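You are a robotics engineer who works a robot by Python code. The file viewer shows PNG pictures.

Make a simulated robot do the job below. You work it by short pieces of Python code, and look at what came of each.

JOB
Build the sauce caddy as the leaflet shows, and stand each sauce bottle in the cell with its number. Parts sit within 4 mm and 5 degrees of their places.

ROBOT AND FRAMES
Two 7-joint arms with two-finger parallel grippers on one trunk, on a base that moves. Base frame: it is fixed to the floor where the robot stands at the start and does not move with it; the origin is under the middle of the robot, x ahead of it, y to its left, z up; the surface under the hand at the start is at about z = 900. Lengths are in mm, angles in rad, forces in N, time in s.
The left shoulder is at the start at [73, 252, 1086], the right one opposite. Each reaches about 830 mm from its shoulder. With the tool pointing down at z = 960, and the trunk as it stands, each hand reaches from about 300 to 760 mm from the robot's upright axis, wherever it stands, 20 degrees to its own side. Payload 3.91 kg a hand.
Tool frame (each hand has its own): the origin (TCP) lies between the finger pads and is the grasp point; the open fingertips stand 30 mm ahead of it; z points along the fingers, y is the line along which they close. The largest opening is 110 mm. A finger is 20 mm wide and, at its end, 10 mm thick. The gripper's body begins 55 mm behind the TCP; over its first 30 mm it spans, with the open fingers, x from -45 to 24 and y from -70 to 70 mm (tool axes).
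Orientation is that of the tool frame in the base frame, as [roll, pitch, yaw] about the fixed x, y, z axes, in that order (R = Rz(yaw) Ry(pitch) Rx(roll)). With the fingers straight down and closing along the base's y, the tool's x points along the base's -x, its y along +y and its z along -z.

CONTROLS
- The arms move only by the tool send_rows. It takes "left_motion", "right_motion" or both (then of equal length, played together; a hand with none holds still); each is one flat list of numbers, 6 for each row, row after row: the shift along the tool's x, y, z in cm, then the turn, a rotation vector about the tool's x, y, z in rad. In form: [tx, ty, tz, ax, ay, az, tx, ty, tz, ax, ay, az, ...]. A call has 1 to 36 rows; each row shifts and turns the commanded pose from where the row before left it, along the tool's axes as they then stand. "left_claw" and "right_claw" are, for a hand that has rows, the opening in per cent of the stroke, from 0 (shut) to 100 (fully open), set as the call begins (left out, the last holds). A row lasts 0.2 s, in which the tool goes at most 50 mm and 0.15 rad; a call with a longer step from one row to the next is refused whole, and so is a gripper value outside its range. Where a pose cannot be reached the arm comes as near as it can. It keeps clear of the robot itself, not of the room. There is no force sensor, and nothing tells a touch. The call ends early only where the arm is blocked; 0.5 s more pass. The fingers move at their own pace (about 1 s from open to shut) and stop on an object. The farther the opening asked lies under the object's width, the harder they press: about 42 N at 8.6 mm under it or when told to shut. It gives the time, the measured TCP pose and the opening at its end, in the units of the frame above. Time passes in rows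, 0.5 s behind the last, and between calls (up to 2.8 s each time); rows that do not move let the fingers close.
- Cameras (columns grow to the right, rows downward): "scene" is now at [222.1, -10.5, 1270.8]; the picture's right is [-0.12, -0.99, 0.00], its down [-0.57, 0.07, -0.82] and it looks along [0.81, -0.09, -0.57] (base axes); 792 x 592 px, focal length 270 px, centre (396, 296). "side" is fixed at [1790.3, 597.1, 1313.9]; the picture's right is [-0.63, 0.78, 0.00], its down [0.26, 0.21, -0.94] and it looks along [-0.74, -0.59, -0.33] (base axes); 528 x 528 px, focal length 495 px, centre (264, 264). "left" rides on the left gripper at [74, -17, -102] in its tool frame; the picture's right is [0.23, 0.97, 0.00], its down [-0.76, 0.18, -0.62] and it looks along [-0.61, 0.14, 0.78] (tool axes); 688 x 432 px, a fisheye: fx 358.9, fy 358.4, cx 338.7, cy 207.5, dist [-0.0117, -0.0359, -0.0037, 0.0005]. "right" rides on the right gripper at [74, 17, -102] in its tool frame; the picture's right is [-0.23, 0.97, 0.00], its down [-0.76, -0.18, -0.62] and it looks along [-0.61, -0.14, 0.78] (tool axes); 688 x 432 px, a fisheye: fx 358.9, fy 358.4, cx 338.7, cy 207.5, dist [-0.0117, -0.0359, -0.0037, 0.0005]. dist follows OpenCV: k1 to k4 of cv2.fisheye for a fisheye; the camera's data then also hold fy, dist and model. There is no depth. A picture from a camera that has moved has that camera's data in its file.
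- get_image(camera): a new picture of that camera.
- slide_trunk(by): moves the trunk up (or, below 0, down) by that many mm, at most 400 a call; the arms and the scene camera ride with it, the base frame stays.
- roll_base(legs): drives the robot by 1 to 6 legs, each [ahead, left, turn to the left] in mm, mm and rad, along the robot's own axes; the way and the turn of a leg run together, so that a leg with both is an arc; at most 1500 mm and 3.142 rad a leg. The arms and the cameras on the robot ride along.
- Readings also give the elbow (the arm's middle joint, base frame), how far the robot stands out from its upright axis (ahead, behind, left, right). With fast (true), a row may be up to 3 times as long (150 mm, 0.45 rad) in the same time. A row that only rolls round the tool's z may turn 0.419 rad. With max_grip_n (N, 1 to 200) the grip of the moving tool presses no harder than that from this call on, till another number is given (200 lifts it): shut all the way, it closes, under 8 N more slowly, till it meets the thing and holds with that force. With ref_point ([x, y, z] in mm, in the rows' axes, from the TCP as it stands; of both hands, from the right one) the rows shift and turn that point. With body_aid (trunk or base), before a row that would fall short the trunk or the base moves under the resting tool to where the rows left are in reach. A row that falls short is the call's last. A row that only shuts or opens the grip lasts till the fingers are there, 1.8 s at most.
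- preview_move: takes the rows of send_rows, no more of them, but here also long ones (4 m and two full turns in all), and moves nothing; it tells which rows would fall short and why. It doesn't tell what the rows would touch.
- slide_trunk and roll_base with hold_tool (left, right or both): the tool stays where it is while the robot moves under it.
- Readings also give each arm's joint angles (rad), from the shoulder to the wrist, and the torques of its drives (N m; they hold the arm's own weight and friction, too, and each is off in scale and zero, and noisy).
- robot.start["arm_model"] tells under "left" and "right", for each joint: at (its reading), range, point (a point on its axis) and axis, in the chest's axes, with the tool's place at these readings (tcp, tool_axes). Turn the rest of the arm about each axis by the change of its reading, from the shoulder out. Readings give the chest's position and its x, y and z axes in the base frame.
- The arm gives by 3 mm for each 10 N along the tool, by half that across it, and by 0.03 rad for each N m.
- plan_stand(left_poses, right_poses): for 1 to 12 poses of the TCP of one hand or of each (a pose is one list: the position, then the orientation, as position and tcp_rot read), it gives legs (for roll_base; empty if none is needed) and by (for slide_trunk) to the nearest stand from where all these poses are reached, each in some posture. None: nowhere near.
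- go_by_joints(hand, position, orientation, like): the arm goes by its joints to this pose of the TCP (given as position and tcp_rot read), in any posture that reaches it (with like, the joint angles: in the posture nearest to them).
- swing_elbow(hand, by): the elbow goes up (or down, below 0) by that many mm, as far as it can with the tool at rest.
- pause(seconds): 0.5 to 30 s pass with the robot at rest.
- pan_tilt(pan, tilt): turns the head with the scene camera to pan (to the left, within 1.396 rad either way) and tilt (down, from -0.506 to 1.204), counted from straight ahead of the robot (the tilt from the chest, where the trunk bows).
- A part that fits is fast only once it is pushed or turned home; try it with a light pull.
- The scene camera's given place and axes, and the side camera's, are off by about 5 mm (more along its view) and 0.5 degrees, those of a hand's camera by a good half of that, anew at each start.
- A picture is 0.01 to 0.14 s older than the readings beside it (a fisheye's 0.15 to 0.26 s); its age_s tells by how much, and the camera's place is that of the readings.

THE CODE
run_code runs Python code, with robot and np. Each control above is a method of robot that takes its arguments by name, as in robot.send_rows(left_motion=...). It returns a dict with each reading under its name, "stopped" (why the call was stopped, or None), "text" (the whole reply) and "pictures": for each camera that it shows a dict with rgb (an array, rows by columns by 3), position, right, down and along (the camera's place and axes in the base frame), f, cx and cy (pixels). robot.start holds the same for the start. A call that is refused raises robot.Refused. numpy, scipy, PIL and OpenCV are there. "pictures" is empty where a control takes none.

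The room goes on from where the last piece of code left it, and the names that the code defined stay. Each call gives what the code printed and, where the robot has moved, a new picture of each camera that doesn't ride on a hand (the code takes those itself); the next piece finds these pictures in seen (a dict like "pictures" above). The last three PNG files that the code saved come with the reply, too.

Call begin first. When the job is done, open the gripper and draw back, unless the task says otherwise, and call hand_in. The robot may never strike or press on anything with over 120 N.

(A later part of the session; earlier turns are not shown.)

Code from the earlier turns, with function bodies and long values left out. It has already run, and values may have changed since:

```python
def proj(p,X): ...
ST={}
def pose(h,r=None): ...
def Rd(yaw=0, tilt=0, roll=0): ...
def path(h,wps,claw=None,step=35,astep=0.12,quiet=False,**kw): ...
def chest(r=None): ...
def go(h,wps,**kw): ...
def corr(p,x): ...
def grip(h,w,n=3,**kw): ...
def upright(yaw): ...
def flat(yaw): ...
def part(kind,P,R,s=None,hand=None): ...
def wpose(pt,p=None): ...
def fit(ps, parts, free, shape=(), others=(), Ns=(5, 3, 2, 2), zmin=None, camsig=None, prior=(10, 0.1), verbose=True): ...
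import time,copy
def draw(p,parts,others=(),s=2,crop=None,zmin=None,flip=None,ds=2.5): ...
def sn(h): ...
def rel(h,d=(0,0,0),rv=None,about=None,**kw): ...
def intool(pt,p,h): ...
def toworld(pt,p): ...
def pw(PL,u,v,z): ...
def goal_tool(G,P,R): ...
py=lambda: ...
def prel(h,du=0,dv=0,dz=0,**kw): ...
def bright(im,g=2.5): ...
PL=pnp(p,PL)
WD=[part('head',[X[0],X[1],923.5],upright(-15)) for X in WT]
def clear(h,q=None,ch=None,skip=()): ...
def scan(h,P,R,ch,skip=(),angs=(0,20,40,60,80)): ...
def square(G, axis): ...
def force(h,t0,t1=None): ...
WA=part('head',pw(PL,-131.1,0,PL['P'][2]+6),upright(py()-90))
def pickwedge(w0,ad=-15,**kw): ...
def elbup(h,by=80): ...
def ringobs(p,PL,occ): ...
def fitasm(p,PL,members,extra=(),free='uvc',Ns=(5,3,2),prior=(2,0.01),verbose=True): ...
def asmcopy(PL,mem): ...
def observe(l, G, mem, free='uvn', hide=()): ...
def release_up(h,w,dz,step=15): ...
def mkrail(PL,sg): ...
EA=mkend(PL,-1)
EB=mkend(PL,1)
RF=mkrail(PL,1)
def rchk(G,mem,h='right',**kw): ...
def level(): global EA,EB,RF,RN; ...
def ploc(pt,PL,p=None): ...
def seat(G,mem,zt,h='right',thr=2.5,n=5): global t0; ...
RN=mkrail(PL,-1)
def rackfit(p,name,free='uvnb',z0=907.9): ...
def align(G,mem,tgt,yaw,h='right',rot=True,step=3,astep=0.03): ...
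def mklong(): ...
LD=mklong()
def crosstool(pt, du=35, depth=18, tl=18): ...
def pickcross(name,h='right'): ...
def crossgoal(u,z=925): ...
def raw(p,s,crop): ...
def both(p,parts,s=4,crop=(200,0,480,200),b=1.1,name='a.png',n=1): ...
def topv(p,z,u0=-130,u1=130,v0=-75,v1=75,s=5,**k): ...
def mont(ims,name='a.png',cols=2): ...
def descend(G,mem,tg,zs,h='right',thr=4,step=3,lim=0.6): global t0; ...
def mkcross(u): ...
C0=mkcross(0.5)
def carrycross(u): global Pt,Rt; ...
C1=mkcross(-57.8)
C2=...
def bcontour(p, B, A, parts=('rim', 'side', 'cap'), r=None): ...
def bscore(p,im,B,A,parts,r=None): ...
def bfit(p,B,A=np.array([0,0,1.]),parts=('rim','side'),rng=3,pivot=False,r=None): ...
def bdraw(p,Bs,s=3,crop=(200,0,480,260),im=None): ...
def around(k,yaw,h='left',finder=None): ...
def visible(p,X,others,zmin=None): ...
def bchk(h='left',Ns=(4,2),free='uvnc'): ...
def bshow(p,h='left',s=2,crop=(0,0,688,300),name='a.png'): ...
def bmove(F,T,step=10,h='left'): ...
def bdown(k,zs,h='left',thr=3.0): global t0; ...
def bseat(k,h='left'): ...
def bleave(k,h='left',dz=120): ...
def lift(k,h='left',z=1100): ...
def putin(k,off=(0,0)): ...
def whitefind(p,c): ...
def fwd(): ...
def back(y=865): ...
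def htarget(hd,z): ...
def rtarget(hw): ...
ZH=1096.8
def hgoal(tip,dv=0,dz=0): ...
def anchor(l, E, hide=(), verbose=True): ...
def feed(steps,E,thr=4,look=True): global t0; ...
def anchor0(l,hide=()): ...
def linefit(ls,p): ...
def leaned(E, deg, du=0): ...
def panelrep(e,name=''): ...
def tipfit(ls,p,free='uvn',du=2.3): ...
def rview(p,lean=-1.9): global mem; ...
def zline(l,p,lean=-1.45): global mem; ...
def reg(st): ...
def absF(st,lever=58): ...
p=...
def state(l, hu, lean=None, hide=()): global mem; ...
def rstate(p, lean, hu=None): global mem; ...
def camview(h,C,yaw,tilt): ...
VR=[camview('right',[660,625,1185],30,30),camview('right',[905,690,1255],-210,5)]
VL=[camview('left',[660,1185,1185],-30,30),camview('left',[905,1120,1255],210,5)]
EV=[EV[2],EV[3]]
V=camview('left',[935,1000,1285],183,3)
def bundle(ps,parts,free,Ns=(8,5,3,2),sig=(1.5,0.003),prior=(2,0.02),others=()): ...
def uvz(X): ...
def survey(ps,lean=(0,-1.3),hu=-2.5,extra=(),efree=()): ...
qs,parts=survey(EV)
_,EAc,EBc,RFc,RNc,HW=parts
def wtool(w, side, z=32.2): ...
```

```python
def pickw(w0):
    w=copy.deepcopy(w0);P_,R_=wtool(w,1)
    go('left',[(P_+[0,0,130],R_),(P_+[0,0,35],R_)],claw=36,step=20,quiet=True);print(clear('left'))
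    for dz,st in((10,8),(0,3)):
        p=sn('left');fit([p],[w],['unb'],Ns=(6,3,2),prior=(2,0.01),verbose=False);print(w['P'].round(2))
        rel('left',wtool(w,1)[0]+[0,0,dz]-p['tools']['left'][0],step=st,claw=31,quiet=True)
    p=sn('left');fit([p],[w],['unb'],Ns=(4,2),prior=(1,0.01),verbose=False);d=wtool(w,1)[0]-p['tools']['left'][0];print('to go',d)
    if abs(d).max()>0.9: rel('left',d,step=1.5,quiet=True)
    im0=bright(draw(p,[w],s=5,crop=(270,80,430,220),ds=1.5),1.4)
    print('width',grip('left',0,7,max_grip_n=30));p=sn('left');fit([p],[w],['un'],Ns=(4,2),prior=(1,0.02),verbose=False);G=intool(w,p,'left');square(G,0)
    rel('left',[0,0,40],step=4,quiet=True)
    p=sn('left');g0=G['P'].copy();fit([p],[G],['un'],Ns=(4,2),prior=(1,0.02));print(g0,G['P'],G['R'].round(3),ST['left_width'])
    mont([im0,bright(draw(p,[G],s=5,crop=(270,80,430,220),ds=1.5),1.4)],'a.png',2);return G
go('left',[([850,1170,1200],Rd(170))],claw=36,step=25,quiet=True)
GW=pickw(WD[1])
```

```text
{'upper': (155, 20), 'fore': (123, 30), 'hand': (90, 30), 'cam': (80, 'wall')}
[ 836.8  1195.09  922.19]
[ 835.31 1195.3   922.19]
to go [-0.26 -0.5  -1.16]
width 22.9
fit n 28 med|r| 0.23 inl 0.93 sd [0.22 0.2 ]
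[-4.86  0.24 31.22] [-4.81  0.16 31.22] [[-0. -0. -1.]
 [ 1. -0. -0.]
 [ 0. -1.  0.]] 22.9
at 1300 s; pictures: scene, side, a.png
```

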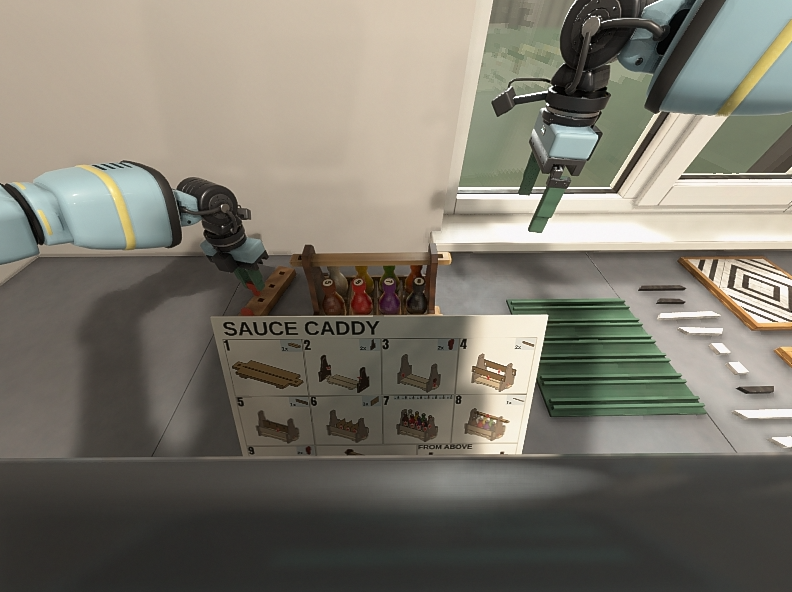

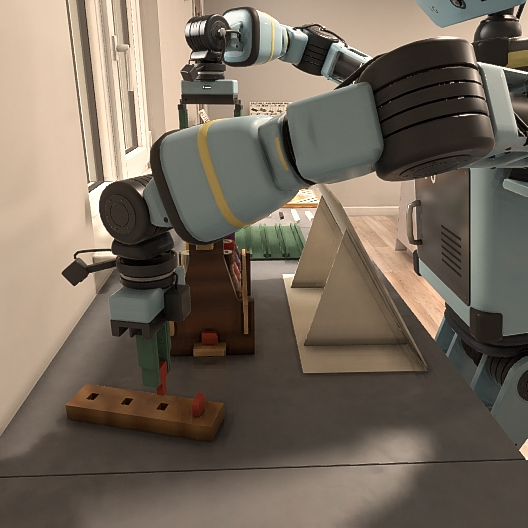

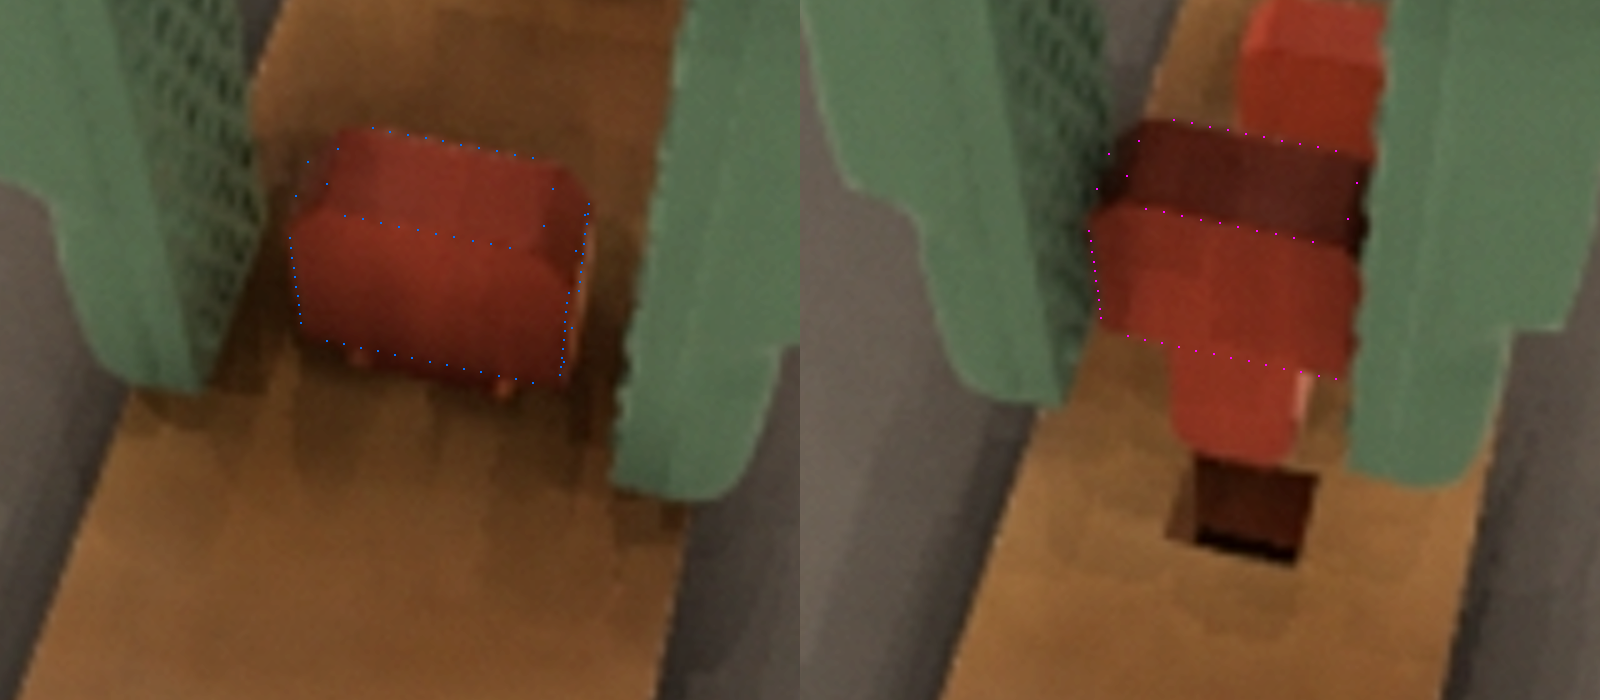

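```python
import inspect
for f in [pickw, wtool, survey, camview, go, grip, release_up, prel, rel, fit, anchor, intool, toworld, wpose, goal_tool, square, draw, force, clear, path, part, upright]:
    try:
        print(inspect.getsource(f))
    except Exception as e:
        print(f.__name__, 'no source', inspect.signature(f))
print(GW); print(HW); print(EAc); print(EBc); print(PL); print(WA); print(WD)
print(pose('left')); print(pose('right'))
```

```text
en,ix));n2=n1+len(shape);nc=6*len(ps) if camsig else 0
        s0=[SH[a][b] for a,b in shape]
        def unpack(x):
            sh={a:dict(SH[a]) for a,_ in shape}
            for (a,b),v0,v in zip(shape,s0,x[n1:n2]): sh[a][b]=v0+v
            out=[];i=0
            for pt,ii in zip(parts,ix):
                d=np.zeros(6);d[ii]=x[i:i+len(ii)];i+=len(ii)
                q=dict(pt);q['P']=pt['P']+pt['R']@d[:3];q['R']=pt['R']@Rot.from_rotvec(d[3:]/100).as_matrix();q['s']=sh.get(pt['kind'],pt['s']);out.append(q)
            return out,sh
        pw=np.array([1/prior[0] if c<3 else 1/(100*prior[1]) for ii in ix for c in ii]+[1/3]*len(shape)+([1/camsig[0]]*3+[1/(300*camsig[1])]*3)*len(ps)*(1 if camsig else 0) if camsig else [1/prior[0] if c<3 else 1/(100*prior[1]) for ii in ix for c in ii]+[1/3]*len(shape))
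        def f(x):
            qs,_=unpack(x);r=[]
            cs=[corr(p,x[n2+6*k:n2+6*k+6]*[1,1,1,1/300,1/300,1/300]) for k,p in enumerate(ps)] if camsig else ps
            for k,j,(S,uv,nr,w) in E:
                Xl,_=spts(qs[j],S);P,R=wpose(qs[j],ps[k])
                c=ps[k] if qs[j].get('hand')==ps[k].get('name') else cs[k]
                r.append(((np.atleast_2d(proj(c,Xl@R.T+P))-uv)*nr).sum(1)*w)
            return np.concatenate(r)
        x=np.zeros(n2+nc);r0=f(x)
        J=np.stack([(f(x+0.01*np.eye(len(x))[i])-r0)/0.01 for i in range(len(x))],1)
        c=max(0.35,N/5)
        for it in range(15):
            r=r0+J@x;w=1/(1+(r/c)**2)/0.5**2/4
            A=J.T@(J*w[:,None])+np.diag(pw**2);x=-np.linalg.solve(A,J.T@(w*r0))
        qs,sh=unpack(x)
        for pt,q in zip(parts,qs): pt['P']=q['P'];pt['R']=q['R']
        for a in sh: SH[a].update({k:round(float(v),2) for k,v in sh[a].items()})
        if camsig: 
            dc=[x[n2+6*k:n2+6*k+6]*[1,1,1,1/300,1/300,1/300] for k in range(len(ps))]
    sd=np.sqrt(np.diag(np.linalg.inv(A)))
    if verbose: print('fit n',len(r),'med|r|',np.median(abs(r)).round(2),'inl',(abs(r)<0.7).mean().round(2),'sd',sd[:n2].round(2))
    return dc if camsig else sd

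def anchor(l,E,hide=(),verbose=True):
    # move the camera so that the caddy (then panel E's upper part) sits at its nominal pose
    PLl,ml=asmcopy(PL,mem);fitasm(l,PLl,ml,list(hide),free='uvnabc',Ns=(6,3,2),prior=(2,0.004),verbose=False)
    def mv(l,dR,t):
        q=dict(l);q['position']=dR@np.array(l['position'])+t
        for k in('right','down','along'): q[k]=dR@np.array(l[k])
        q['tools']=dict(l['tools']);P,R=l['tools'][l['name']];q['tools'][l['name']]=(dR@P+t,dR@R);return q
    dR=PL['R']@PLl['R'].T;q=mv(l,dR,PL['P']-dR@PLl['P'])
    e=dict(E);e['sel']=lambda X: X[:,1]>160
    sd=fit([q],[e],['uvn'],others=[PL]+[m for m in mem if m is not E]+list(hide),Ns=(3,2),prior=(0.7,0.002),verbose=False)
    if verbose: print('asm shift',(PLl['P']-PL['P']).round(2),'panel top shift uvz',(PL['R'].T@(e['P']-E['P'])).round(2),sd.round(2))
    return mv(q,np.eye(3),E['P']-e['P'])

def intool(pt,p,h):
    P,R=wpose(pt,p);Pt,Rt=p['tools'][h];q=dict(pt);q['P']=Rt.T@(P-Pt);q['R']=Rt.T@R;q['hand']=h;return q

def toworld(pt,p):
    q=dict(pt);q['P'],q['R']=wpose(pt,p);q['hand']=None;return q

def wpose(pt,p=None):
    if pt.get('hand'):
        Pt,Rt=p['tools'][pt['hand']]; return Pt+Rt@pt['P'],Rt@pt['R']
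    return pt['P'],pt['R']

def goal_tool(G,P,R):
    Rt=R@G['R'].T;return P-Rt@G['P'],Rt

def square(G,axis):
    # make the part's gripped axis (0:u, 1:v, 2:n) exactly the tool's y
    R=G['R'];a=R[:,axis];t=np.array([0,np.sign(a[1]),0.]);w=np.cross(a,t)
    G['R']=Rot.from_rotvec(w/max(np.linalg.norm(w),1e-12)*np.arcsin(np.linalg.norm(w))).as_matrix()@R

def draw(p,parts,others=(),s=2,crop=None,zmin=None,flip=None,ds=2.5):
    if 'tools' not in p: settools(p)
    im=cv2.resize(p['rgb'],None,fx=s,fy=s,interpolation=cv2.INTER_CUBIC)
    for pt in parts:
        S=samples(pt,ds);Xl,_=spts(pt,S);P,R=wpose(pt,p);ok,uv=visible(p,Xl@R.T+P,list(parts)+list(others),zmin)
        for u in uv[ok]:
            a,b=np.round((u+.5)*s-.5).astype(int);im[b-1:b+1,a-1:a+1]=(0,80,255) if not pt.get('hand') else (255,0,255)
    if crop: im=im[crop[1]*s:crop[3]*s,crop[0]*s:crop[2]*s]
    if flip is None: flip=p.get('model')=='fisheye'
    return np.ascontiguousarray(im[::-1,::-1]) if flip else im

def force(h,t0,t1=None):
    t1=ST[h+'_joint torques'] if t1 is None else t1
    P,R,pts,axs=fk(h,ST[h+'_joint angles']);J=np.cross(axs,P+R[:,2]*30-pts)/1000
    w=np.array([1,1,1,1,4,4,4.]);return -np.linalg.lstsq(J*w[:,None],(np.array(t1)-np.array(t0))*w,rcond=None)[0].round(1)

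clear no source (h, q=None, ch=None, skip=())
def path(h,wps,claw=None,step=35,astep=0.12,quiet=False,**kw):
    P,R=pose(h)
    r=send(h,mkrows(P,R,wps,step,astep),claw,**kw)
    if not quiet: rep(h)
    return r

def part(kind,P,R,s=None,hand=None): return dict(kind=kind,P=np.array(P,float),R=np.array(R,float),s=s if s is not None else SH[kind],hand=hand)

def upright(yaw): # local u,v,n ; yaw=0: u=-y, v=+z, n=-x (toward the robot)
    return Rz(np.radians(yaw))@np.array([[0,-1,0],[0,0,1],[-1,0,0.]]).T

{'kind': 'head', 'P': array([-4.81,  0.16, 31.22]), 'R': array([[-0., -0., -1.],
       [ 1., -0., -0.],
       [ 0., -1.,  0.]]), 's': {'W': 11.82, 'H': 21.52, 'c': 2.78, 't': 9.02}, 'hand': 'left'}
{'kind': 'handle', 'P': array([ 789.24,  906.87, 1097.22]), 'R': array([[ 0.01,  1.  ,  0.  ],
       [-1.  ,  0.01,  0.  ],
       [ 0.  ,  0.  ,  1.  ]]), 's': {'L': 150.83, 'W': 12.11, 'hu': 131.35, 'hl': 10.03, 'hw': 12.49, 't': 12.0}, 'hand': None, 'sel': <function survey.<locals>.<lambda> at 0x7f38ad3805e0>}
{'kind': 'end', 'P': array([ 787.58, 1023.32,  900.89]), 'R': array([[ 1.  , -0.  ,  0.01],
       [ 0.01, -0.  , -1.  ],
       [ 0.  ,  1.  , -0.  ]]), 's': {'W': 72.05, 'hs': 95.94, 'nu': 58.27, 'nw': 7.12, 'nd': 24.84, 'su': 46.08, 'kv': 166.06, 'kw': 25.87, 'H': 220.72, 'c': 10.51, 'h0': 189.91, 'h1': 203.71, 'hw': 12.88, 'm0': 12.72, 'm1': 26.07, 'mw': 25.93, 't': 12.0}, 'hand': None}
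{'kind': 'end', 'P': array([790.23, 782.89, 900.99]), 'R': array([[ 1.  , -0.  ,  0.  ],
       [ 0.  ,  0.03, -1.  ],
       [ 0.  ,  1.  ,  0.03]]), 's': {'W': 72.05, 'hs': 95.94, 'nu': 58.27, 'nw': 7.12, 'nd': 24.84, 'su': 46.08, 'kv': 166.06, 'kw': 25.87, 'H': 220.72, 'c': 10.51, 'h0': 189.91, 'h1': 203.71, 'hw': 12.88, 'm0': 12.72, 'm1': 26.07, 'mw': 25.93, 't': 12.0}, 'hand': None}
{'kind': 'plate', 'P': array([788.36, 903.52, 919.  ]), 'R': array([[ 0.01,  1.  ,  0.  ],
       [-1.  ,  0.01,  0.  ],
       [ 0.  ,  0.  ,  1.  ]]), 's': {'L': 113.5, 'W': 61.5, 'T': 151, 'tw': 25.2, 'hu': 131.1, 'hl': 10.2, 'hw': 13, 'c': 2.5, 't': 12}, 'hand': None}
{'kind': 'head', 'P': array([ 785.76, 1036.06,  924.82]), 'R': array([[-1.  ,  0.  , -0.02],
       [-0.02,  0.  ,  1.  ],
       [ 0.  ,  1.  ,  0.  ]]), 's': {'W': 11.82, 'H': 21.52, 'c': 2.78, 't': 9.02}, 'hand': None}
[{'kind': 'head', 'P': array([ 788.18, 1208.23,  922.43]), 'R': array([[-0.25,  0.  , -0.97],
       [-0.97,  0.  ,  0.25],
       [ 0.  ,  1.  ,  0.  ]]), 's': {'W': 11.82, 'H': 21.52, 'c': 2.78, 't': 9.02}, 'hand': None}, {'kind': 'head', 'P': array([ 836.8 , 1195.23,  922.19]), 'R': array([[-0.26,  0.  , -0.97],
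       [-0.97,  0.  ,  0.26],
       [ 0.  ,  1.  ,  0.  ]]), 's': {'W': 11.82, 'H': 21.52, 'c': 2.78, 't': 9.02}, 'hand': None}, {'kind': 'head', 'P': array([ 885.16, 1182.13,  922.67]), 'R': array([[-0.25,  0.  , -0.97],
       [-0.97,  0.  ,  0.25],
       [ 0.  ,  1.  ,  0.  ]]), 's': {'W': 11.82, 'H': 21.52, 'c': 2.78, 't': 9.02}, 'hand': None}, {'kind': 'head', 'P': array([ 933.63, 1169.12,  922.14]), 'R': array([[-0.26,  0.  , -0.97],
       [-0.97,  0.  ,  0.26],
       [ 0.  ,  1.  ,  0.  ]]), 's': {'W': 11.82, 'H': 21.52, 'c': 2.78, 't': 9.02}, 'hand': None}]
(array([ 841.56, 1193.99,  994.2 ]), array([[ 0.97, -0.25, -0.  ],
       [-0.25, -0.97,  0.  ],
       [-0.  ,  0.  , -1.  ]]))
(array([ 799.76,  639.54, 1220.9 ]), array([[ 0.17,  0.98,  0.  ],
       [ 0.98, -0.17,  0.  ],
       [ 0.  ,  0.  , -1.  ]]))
at 1300 s; pictures: none, as the robot has not moved
```

```python
RLw=Rd(270+py())
Ptop=pw(PL,-140,0,1200)
P0,R0=pose('left')
go('left',[(P0+[0,0,120],R0),([830,1150,1200],Rd(215)),(Ptop+[0,40,0],RLw),(Ptop,RLw)],step=25,quiet=True);print(clear('left'),pose('left'))
go('left',[(pw(PL,-140,0,1172),RLw)],step=10,quiet=True);print(clear('left'))
p=sn('left')
fit([p],[GW],['un'],Ns=(4,2),prior=(1,0.02));print(GW['P'])
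mont([draw(p,[GW,HW,EAc],s=2),raw(p,2,None)],'a.png',1)
```

```text
PREVIEW: left hand would fall short: row 28, 29, 30, 31, 32, 33, 34 (row 28: joint 7 at its end (1 is at the shoulder); short by 7.0 mm and 0.157 rad; another posture of the arm reaches the last pose; with body_aid the robot looks for a place from which the rows are in reach)
Traceback (most recent call last):
  File "code191", line 4, in <module>
    go('left',[(P0+[0,0,120],R0),([830,1150,1200],Rd(215)),(Ptop+[0,40,0],RLw),(Ptop,RLw)],step=25,quiet=True);print(clear('left'),pose('left'))
    ~~^^^^^^^^^^^^^^^^^^^^^^^^^^^^^^^^^^^^^^^^^^^^^^^^^^^^^^^^^^^^^^^^^^^^^^^^^^^^^^^^^^^^^^^^^^^^^^^^^^^^^^^^
  File "code15", line 10, in go
    if not prevok(h,wps): raise RuntimeError('not in reach')
                          ^^^^^^^^^^^^^^^^^^^^^^^^^^^^^^^^^^
RuntimeError: not in reach
at 1300 s; pictures: scene, side
```

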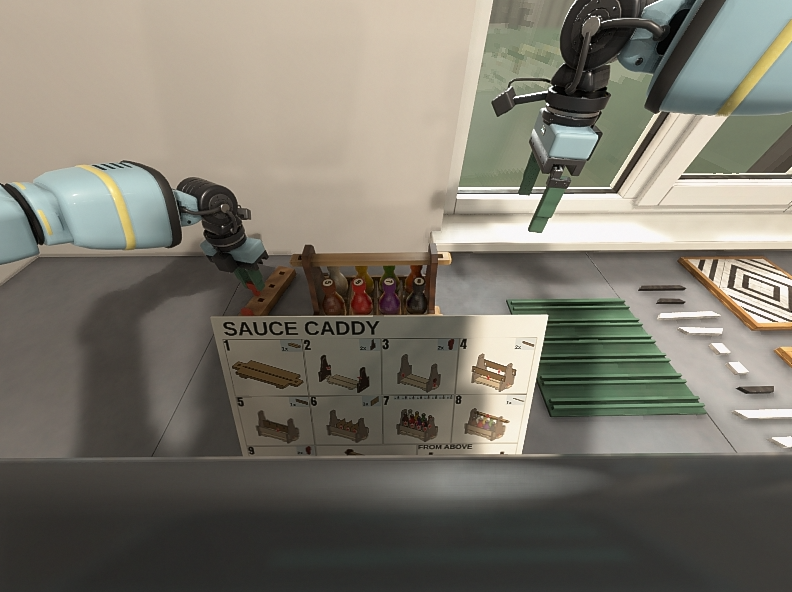

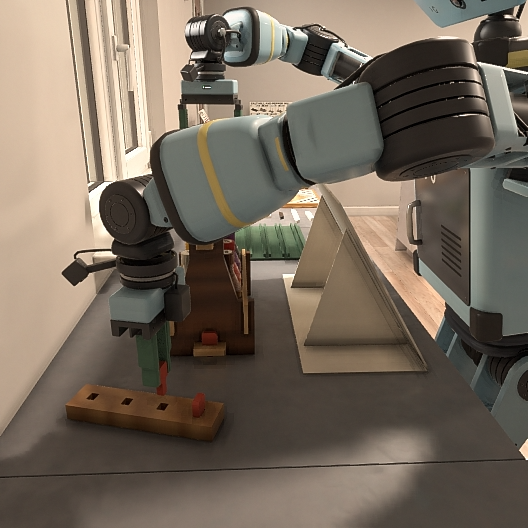

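```python
print(np.round(ST['left_joint angles'],2))
am=robot.start['arm_model']['left']
print([j['range'] for j in am['joints']] if 'joints' in am else am.keys())
for u,yaw in((-140,270.7),(134,90.7)):
    for z in(1135,1175):
        print(u,yaw,z);print(scan('left',pw(PL,u,0,z),Rd(yaw),chest()))
```

```text
[ 1.9   0.69 -2.12  1.29 -1.3   1.2   0.26]
dict_keys(['at', 'range', 'point', 'axis', 'slides', 'tcp', 'tool_axes'])
-140 270.7 1135
 dist 493
   0 err 0.0 [ 1.84  0.6  -1.55  1.58 -1.47  1.67 -0.82] [ 594. 1282. 1293.] {'upper': (141, 20), 'fore': (135, 20), 'hand': (55, 30), 'cam': (112, 30)}
   20 err 0.0 [ 2.12  0.55 -1.96  1.58 -1.23  1.42 -0.88] [ 583. 1271. 1363.] {'upper': (168, 20), 'fore': (141, 30), 'hand': (55, 30), 'cam': (112, 30)}
   40 err 0.0 [ 2.35  0.43 -2.32  1.58 -0.96  1.19 -1.  ] [ 569. 1237. 1424.] {'upper': (189, 20), 'fore': (141, 30), 'hand': (55, 30), 'cam': (112, 30)}
   60 err 0.6 [ 2.48  0.28 -2.57  1.58 -0.7   1.04 -1.15] [ 557. 1196. 1462.] {'upper': (199, 20), 'fore': (141, 30), 'hand': (56, 30), 'cam': (113, 30)}
   80 err 5.6 [ 2.48  0.27 -2.57  1.58 -0.69  1.03 -1.16] [ 556. 1195. 1463.] {'upper': (199, 20), 'fore': (142, 30), 'hand': (56, 30), 'cam': (116, 30)}
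None
-140 270.7 1175
 dist 501
   0 err 0.0 [ 1.91  0.58 -1.53  1.54 -1.41  1.72 -0.83] [ 593. 1278. 1314.] {'upper': (148, 20), 'fore': (160, 20), 'hand': (94, 30), 'cam': (149, 30)}
   20 err 0.0 [ 2.18  0.54 -1.94  1.55 -1.17  1.48 -0.9 ] [ 577. 1268. 1382.] {'upper': (176, 20), 'fore': (178, 20), 'hand': (94, 30), 'cam': (149, 30)}
   40 err 0.0 [ 2.41  0.42 -2.3   1.55 -0.9   1.26 -1.03] [ 558. 1236. 1441.] {'upper': (197, 20), 'fore': (181, 30), 'hand': (94, 30), 'cam': (149, 30)}
   60 err 0.4 [ 2.54  0.27 -2.57  1.55 -0.64  1.12 -1.19] [ 543. 1194. 1479.] {'upper': (208, 20), 'fore': (181, 30), 'hand': (94, 30), 'cam': (149, 30)}
   80 err 3.7 [ 2.55  0.27 -2.57  1.55 -0.63  1.11 -1.2 ] [ 542. 1192. 1480.] {'upper': (208, 20), 'fore': (182, 30), 'hand': (95, 30), 'cam': (151, 30)}
None
134 90.7 1135
 dist 602
   0 err 0.0 [ 1.82 -0.19 -1.5   0.9  -1.52  1.67  2.43] [ 624. 1028. 1292.] {'upper': (55, 20), 'fore': (114, 20), 'hand': (54, 30), 'cam': (115, 30)}
   20 err 0.0 [ 1.97 -0.2  -1.79  0.9  -1.21  1.52  2.4 ] [ 616. 1025. 1330.] {'upper': (91, 20), 'fore': (138, 20), 'hand': (54, 30), 'cam': (115, 30)}
   40 err 0.0 [ 2.11 -0.25 -2.08  0.9  -0.88  1.38  2.32] [ 602. 1012. 1364.] {'upper': (122, 20), 'fore': (141, 30), 'hand': (54, 30), 'cam': (115, 30)}
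   60 err 0.0 [ 2.23 -0.34 -2.36  0.9  -0.54  1.28  2.19] [ 582.  989. 1389.] {'upper': (145, 20), 'fore': (141, 30), 'hand': (54, 30), 'cam': (115, 30)}
   80 err 6.9 [ 2.29 -0.4  -2.54  0.9  -0.31  1.23  2.1 ] [ 569.  974. 1400.] {'upper': (156, 20), 'fore': (143, 30), 'hand': (55, 30), 'cam': (119, 30)}
None
134 90.7 1175
 dist 608
   0 err 0.0 [ 1.88 -0.21 -1.46  0.85 -1.49  1.73  2.4 ] [ 619. 1022. 1313.] {'upper': (75, 20), 'fore': (135, 20), 'hand': (93, 30), 'cam': (151, 30)}
   20 err 0.0 [ 2.02 -0.21 -1.76  0.85 -1.18  1.59  2.37] [ 610. 1020. 1348.] {'upper': (108, 20), 'fore': (158, 20), 'hand': (93, 30), 'cam': (151, 30)}
   40 err 0.0 [ 2.16 -0.26 -2.05  0.85 -0.86  1.46  2.29] [ 595. 1009. 1379.] {'upper': (134, 20), 'fore': (177, 20), 'hand': (93, 30), 'cam': (151, 30)}
   60 err 0.0 [ 2.27 -0.34 -2.33  0.85 -0.53  1.37  2.18] [ 575.  989. 1402.] {'upper': (155, 20), 'fore': (180, 30), 'hand': (93, 30), 'cam': (151, 30)}
   80 err 7.5 [ 2.34 -0.4  -2.54  0.85 -0.27  1.32  2.07] [ 561.  974. 1413.] {'upper': (167, 20), 'fore': (183, 30), 'hand': (95, 30), 'cam': (155, 30)}
None
at 1300 s; pictures: none, as the robot has not moved
```

```python
print(am['range'])
print(py(),np.round(RLw,2),Ptop)
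```

```text
[[-1.15192, 2.96706], [-0.40143, 2.56563], [-2.56563, 2.56563], [0.03491, 2.51327], [-2.86234, 2.86234], [-2.00713, 2.00713], [-3.00197, 3.00197]]
0.5860766453561768 [[-0.01  1.    0.  ]
 [ 1.    0.01  0.  ]
 [ 0.    0.   -1.  ]] [ 786.93 1043.52 1200.  ]
at 1300 s; pictures: none, as the robot has not moved
```

```python
R0=np.diag([-1.,1,-1]);print(np.allclose(Rd(270+py()),RLw))
Pn,Rn=pose('left')
go('left',[(Pn+[0,0,120],Rn),([830,1150,1200],Rd(215)),(Ptop+[0,40,0],RLw),(Ptop,RLw)],step=25,quiet=True);print(clear('left'),pose('left'))
go('left',[(pw(PL,-140,0,1172),RLw)],step=10,quiet=True);print(clear('left'))
p=sn('left')
fit([p],[GW],['un'],Ns=(4,2),prior=(1,0.02));print(GW['P'])
mont([draw(p,[GW,HW,EAc],s=2),raw(p,2,None)],'a.png',1)
```

```text
True
{'upper': (194, 20), 'fore': (196, 'wall'), 'hand': (118, 30), 'cam': (190, 30)} (array([ 783.51, 1042.51, 1200.6 ]), array([[-0.01,  1.  ,  0.  ],
       [ 1.  ,  0.01, -0.  ],
       [-0.  ,  0.  , -1.  ]]))
{'upper': (187, 20), 'fore': (176, 30), 'hand': (86, 30), 'cam': (163, 30)}
fit n 28 med|r| 0.16 inl 0.89 sd [0.2  0.18]
[-4.62  0.2  31.22]
Traceback (most recent call last):
  File "code194", line 7, in <module>
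    mont([draw(p,[GW,HW,EAc],s=2),raw(p,2,None)],'a.png',1)
                                  ~~~^^^^^^^^^^
  File "code101", line 2, in raw
    im=cv2.resize(p['rgb'][crop[1]:crop[3],crop[0]:crop[2]],None,fx=s,fy=s,interpolation=cv2.INTER_CUBIC)
                           ~~~~^^^
TypeError: 'NoneType' object is not subscriptable
at 1307 s; pictures: scene, side
```

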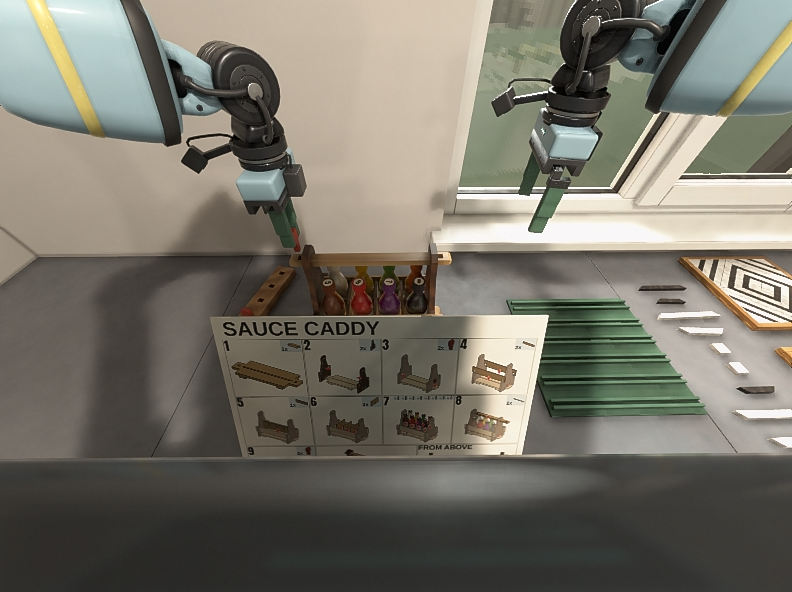

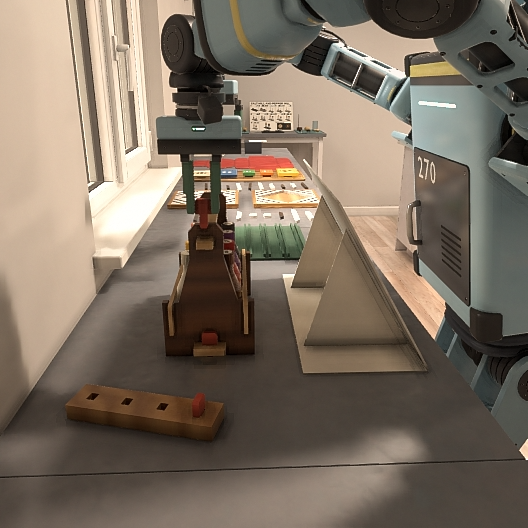

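```python
cr=(220,40,480,260)
mont([bright(draw(p,[GW,HW,EAc],s=3,crop=cr,ds=1.5),1.3),bright(raw(p,3,cr),1.3)],'a.png',2)
```

```text
at 1307 s; pictures: a.png
```

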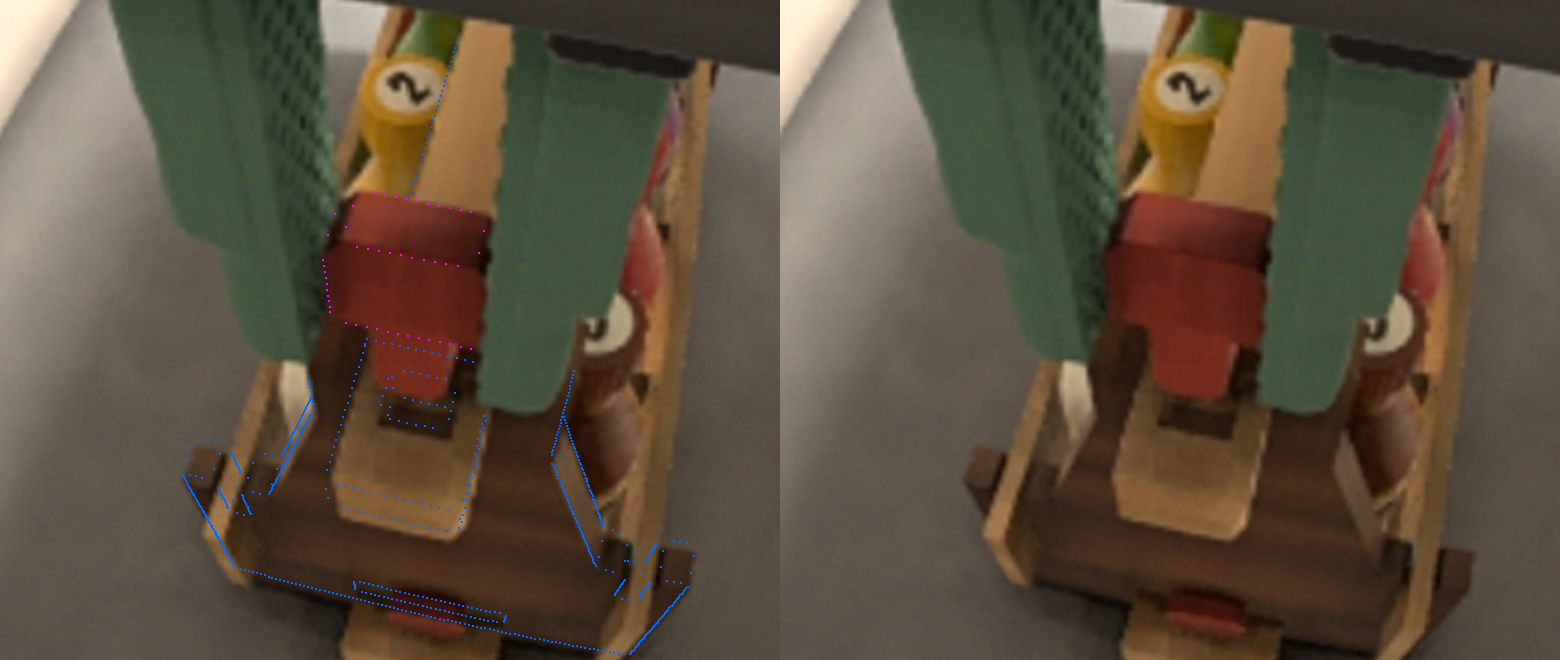

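```python
pa=p
go('left',[(pw(PL,-140,0,1190),RLw),(pw(PL,-115,0,1190),RLw)],step=10,quiet=True);pb=sn('left')
go('left',[(pw(PL,-172,0,1190),RLw),(pw(PL,-172,0,1145),RLw)],step=12,quiet=True);pc=sn('left')
hL=dict(HW);hL['sel']=lambda X:(X[:,0]<-100)&(X[:,0]>-143)
eL=dict(EAc);eL['sel']=lambda X: X[:,1]>160
fit([pa,pb,pc],[hL,eL],['uvn','uvn'],others=[GW],Ns=(5,3,2),prior=(3,0.01))
print('handle',uvz(hL['P']),'panel hole',uvz(eL['P']+eL['R']@[0,196.8,0]))
cr=(250,60,450,260)
mont([bright(draw(q,[GW,hL,eL],s=3,crop=cr,ds=1.5),1.3) for q in(pa,pb,pc)]+[bright(raw(q,3,cr),1.3) for q in(pa,pb,pc)],'a.png',3)
```

```text
fit n 214 med|r| 0.46 inl 0.6 sd [0.53 0.15 0.9  0.12 0.47 0.3 ]
handle [  -7.12   -0.95 1102.13] panel hole [-122.33   -1.41 1099.75]
at 1312 s; pictures: scene, side, a.png
```

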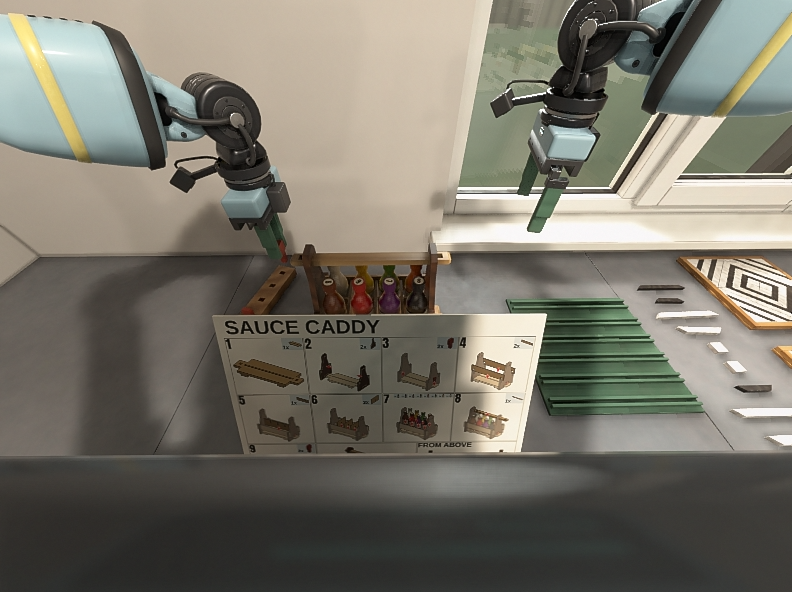

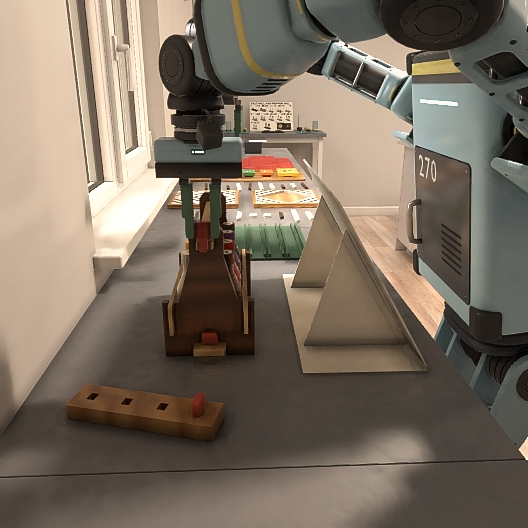

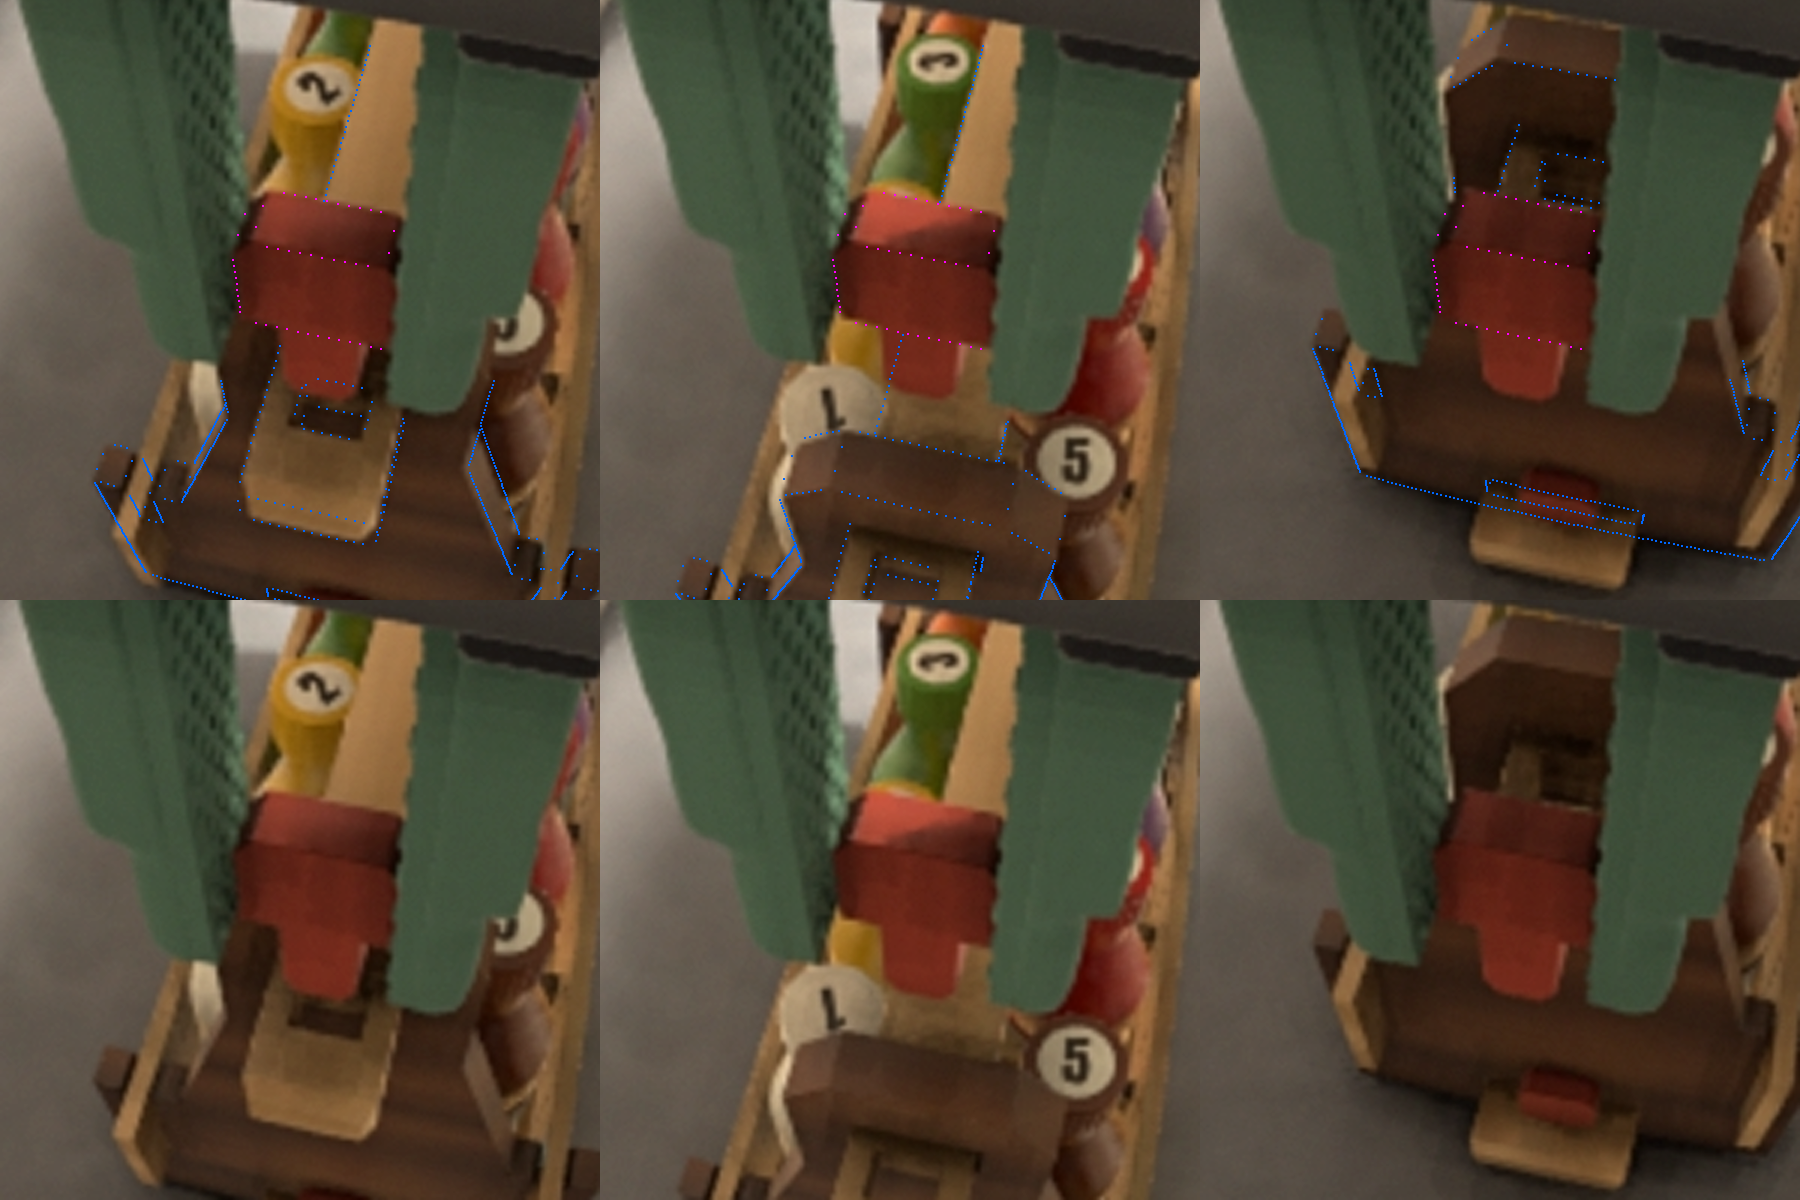

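```python
eL=dict(EAc);eL['sel']=lambda X: X[:,1]>150
fit([pa,pb,pc],[eL],['uvn'],others=[GW,HW],Ns=(5,3,2),prior=(3,0.01));dB=eL['P']-EAc['P'];print('bias',PL['R'].T@dB)
for q in (pa,pb,pc):
    hL=dict(HW);hL['P']=HW['P']+dB;hL['sel']=lambda X:(X[:,0]<-100)&(X[:,0]>-143)
    fit([q],[hL],['uv'],others=[GW,eL],Ns=(4,3,2),prior=(2,0.01));print(uvz(hL['P']))
hL=dict(HW);hL['P']=HW['P']+dB
def cropat(q,X,w=40,hh=35):
    u=np.round(proj(q,X)).astype(int).ravel();return (u[0]-w,u[1]-hh,u[0]+w,u[1]+hh)
Xh=hL['P']+hL['R']@[-131.35,0,6]
mont([bright(draw(q,[GW,hL,eL],s=7,crop=cropat(q,Xh),ds=1.),1.7) for q in(pa,pb,pc)]+[bright(raw(q,7,cropat(q,Xh)),1.7) for q in(pa,pb,pc)],'a.png',3)
```

```text
fit n 164 med|r| 0.51 inl 0.63 sd [0.11 0.42 0.25]
bias [-2.37 -1.9   1.74]
fit n 29 med|r| 0.24 inl 0.86 sd [0.3  0.14]
[  -5.82   -0.38 1098.95]
fit n 46 med|r| 0.3 inl 0.93 sd [0.38 0.15]
[  -5.15   -1.24 1098.95]
fit n 18 med|r| 0.23 inl 1.0 sd [0.33 0.24]
[  -4.76   -0.04 1098.95]
at 1312 s; pictures: a.png
```

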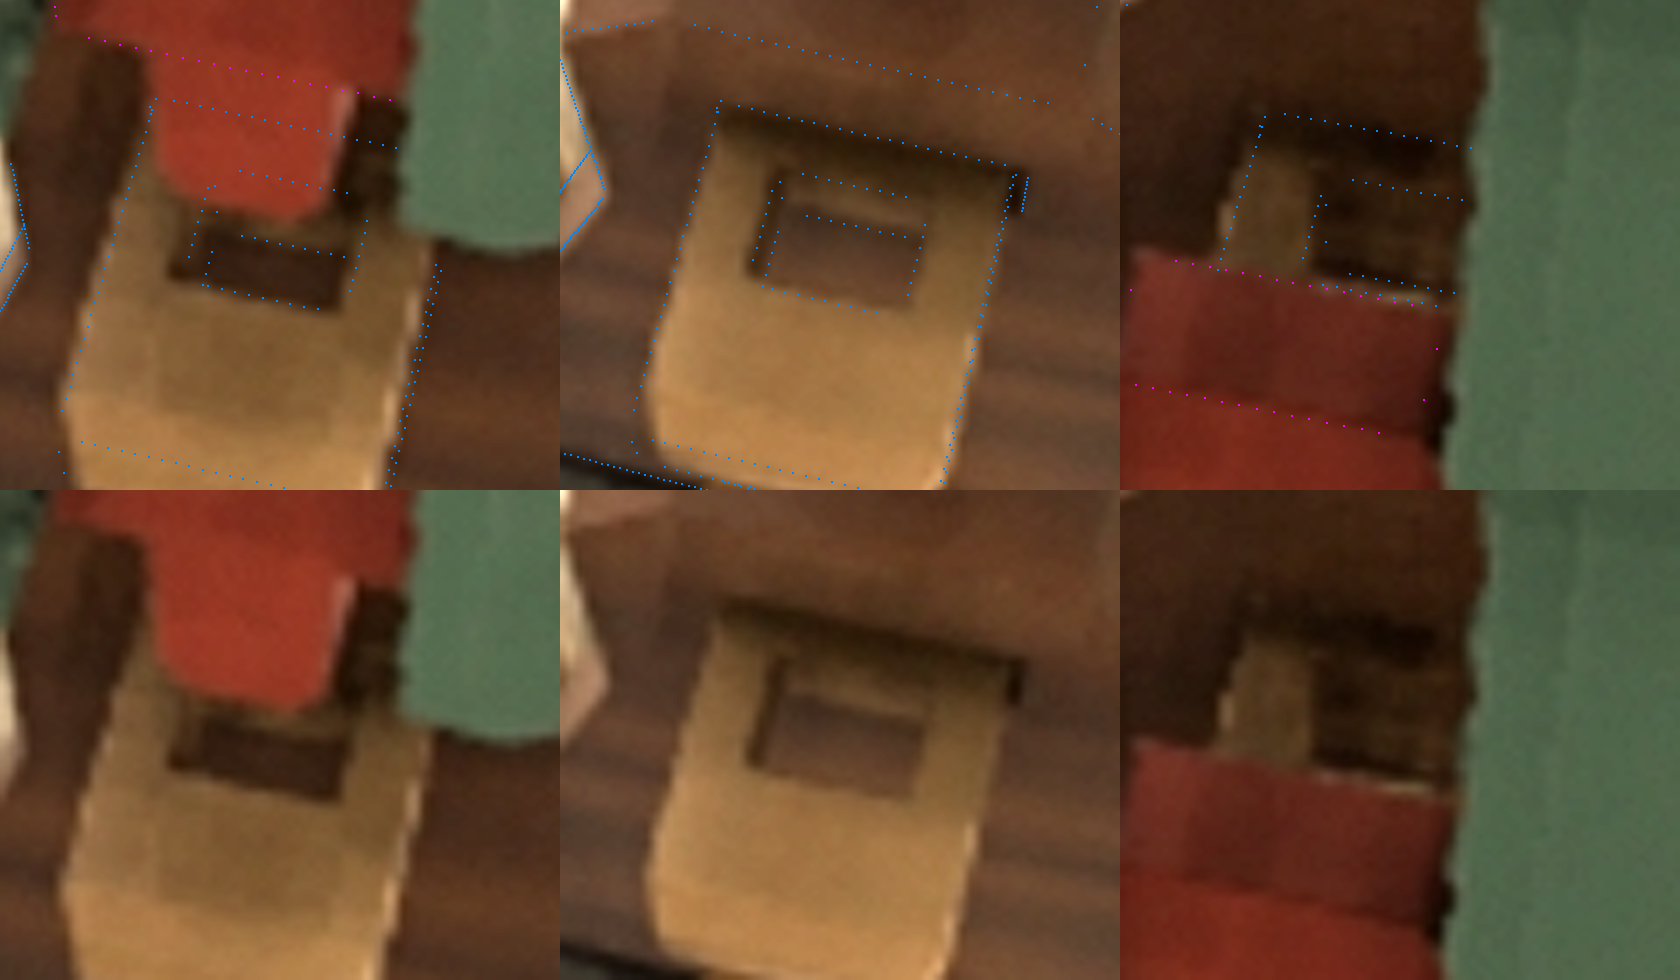

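```python
hL=dict(HW);hL['P']=pw(PL,-5.5,-0.4,1099.0);hL['sel']=lambda X:(X[:,0]<-126)&(X[:,0]>-143)
def aimw(hh,sg,e,show=True,fitG=True):
    p=sn('left')
    if fitG: fit([p],[GW],['un'],Ns=(3,2),prior=(0.5,0.02),verbose=False)
    fit([p],[hh],['uv'],others=[GW,e,shank(GW)] if 'shank' in globals() else [GW,e],Ns=(3,2),prior=(1,0.01))
    Pw,Rw=wpose(GW,p);Xh=hh['P']+hh['R']@[sg*131.35,0,6]
    tip=Pw-22*Rw[:,1];d=PL['R'].T@(Xh-tip)
    print('G',GW['P'].round(2),'handle',uvz(hh['P']),'tip->hole uvz',d.round(2),'head gap %.1f'%(Pw[2]-Xh[2]),'axis',(PL['R'].T@Rw[:,1]).round(3))
    c=cropat(p,Xh+[0,0,8],55,55)
    return d,p,[bright(draw(p,[GW,hh],others=[e],s=7,crop=c,ds=1.),1.6),bright(raw(p,7,c),1.6)]
def wgoal(hh,sg,gap,Rt):
    Xh=hh['P']+hh['R']@[sg*131.35,0,6];return Xh+[0,0,gap]-Rt@GW['P']
go('left',[(pw(PL,-172,0,1172),RLw),(wgoal(hL,-1,36,RLw),RLw),(wgoal(hL,-1,27,RLw),RLw,3)],step=10,quiet=True)
d,p,ims=aimw(hL,-1,eL);mont(ims,'a.png',2)
```

```text
fit n 24 med|r| 0.18 inl 0.79 sd [0.38 0.16]
G [-4.62  0.22 31.22] handle [  -6.15   -0.89 1099.  ] tip->hole uvz [-0.21 -0.61 -4.45] head gap 26.5 axis [ 0.   -0.01  1.  ]
at 1315 s; pictures: scene, side, a.png
```

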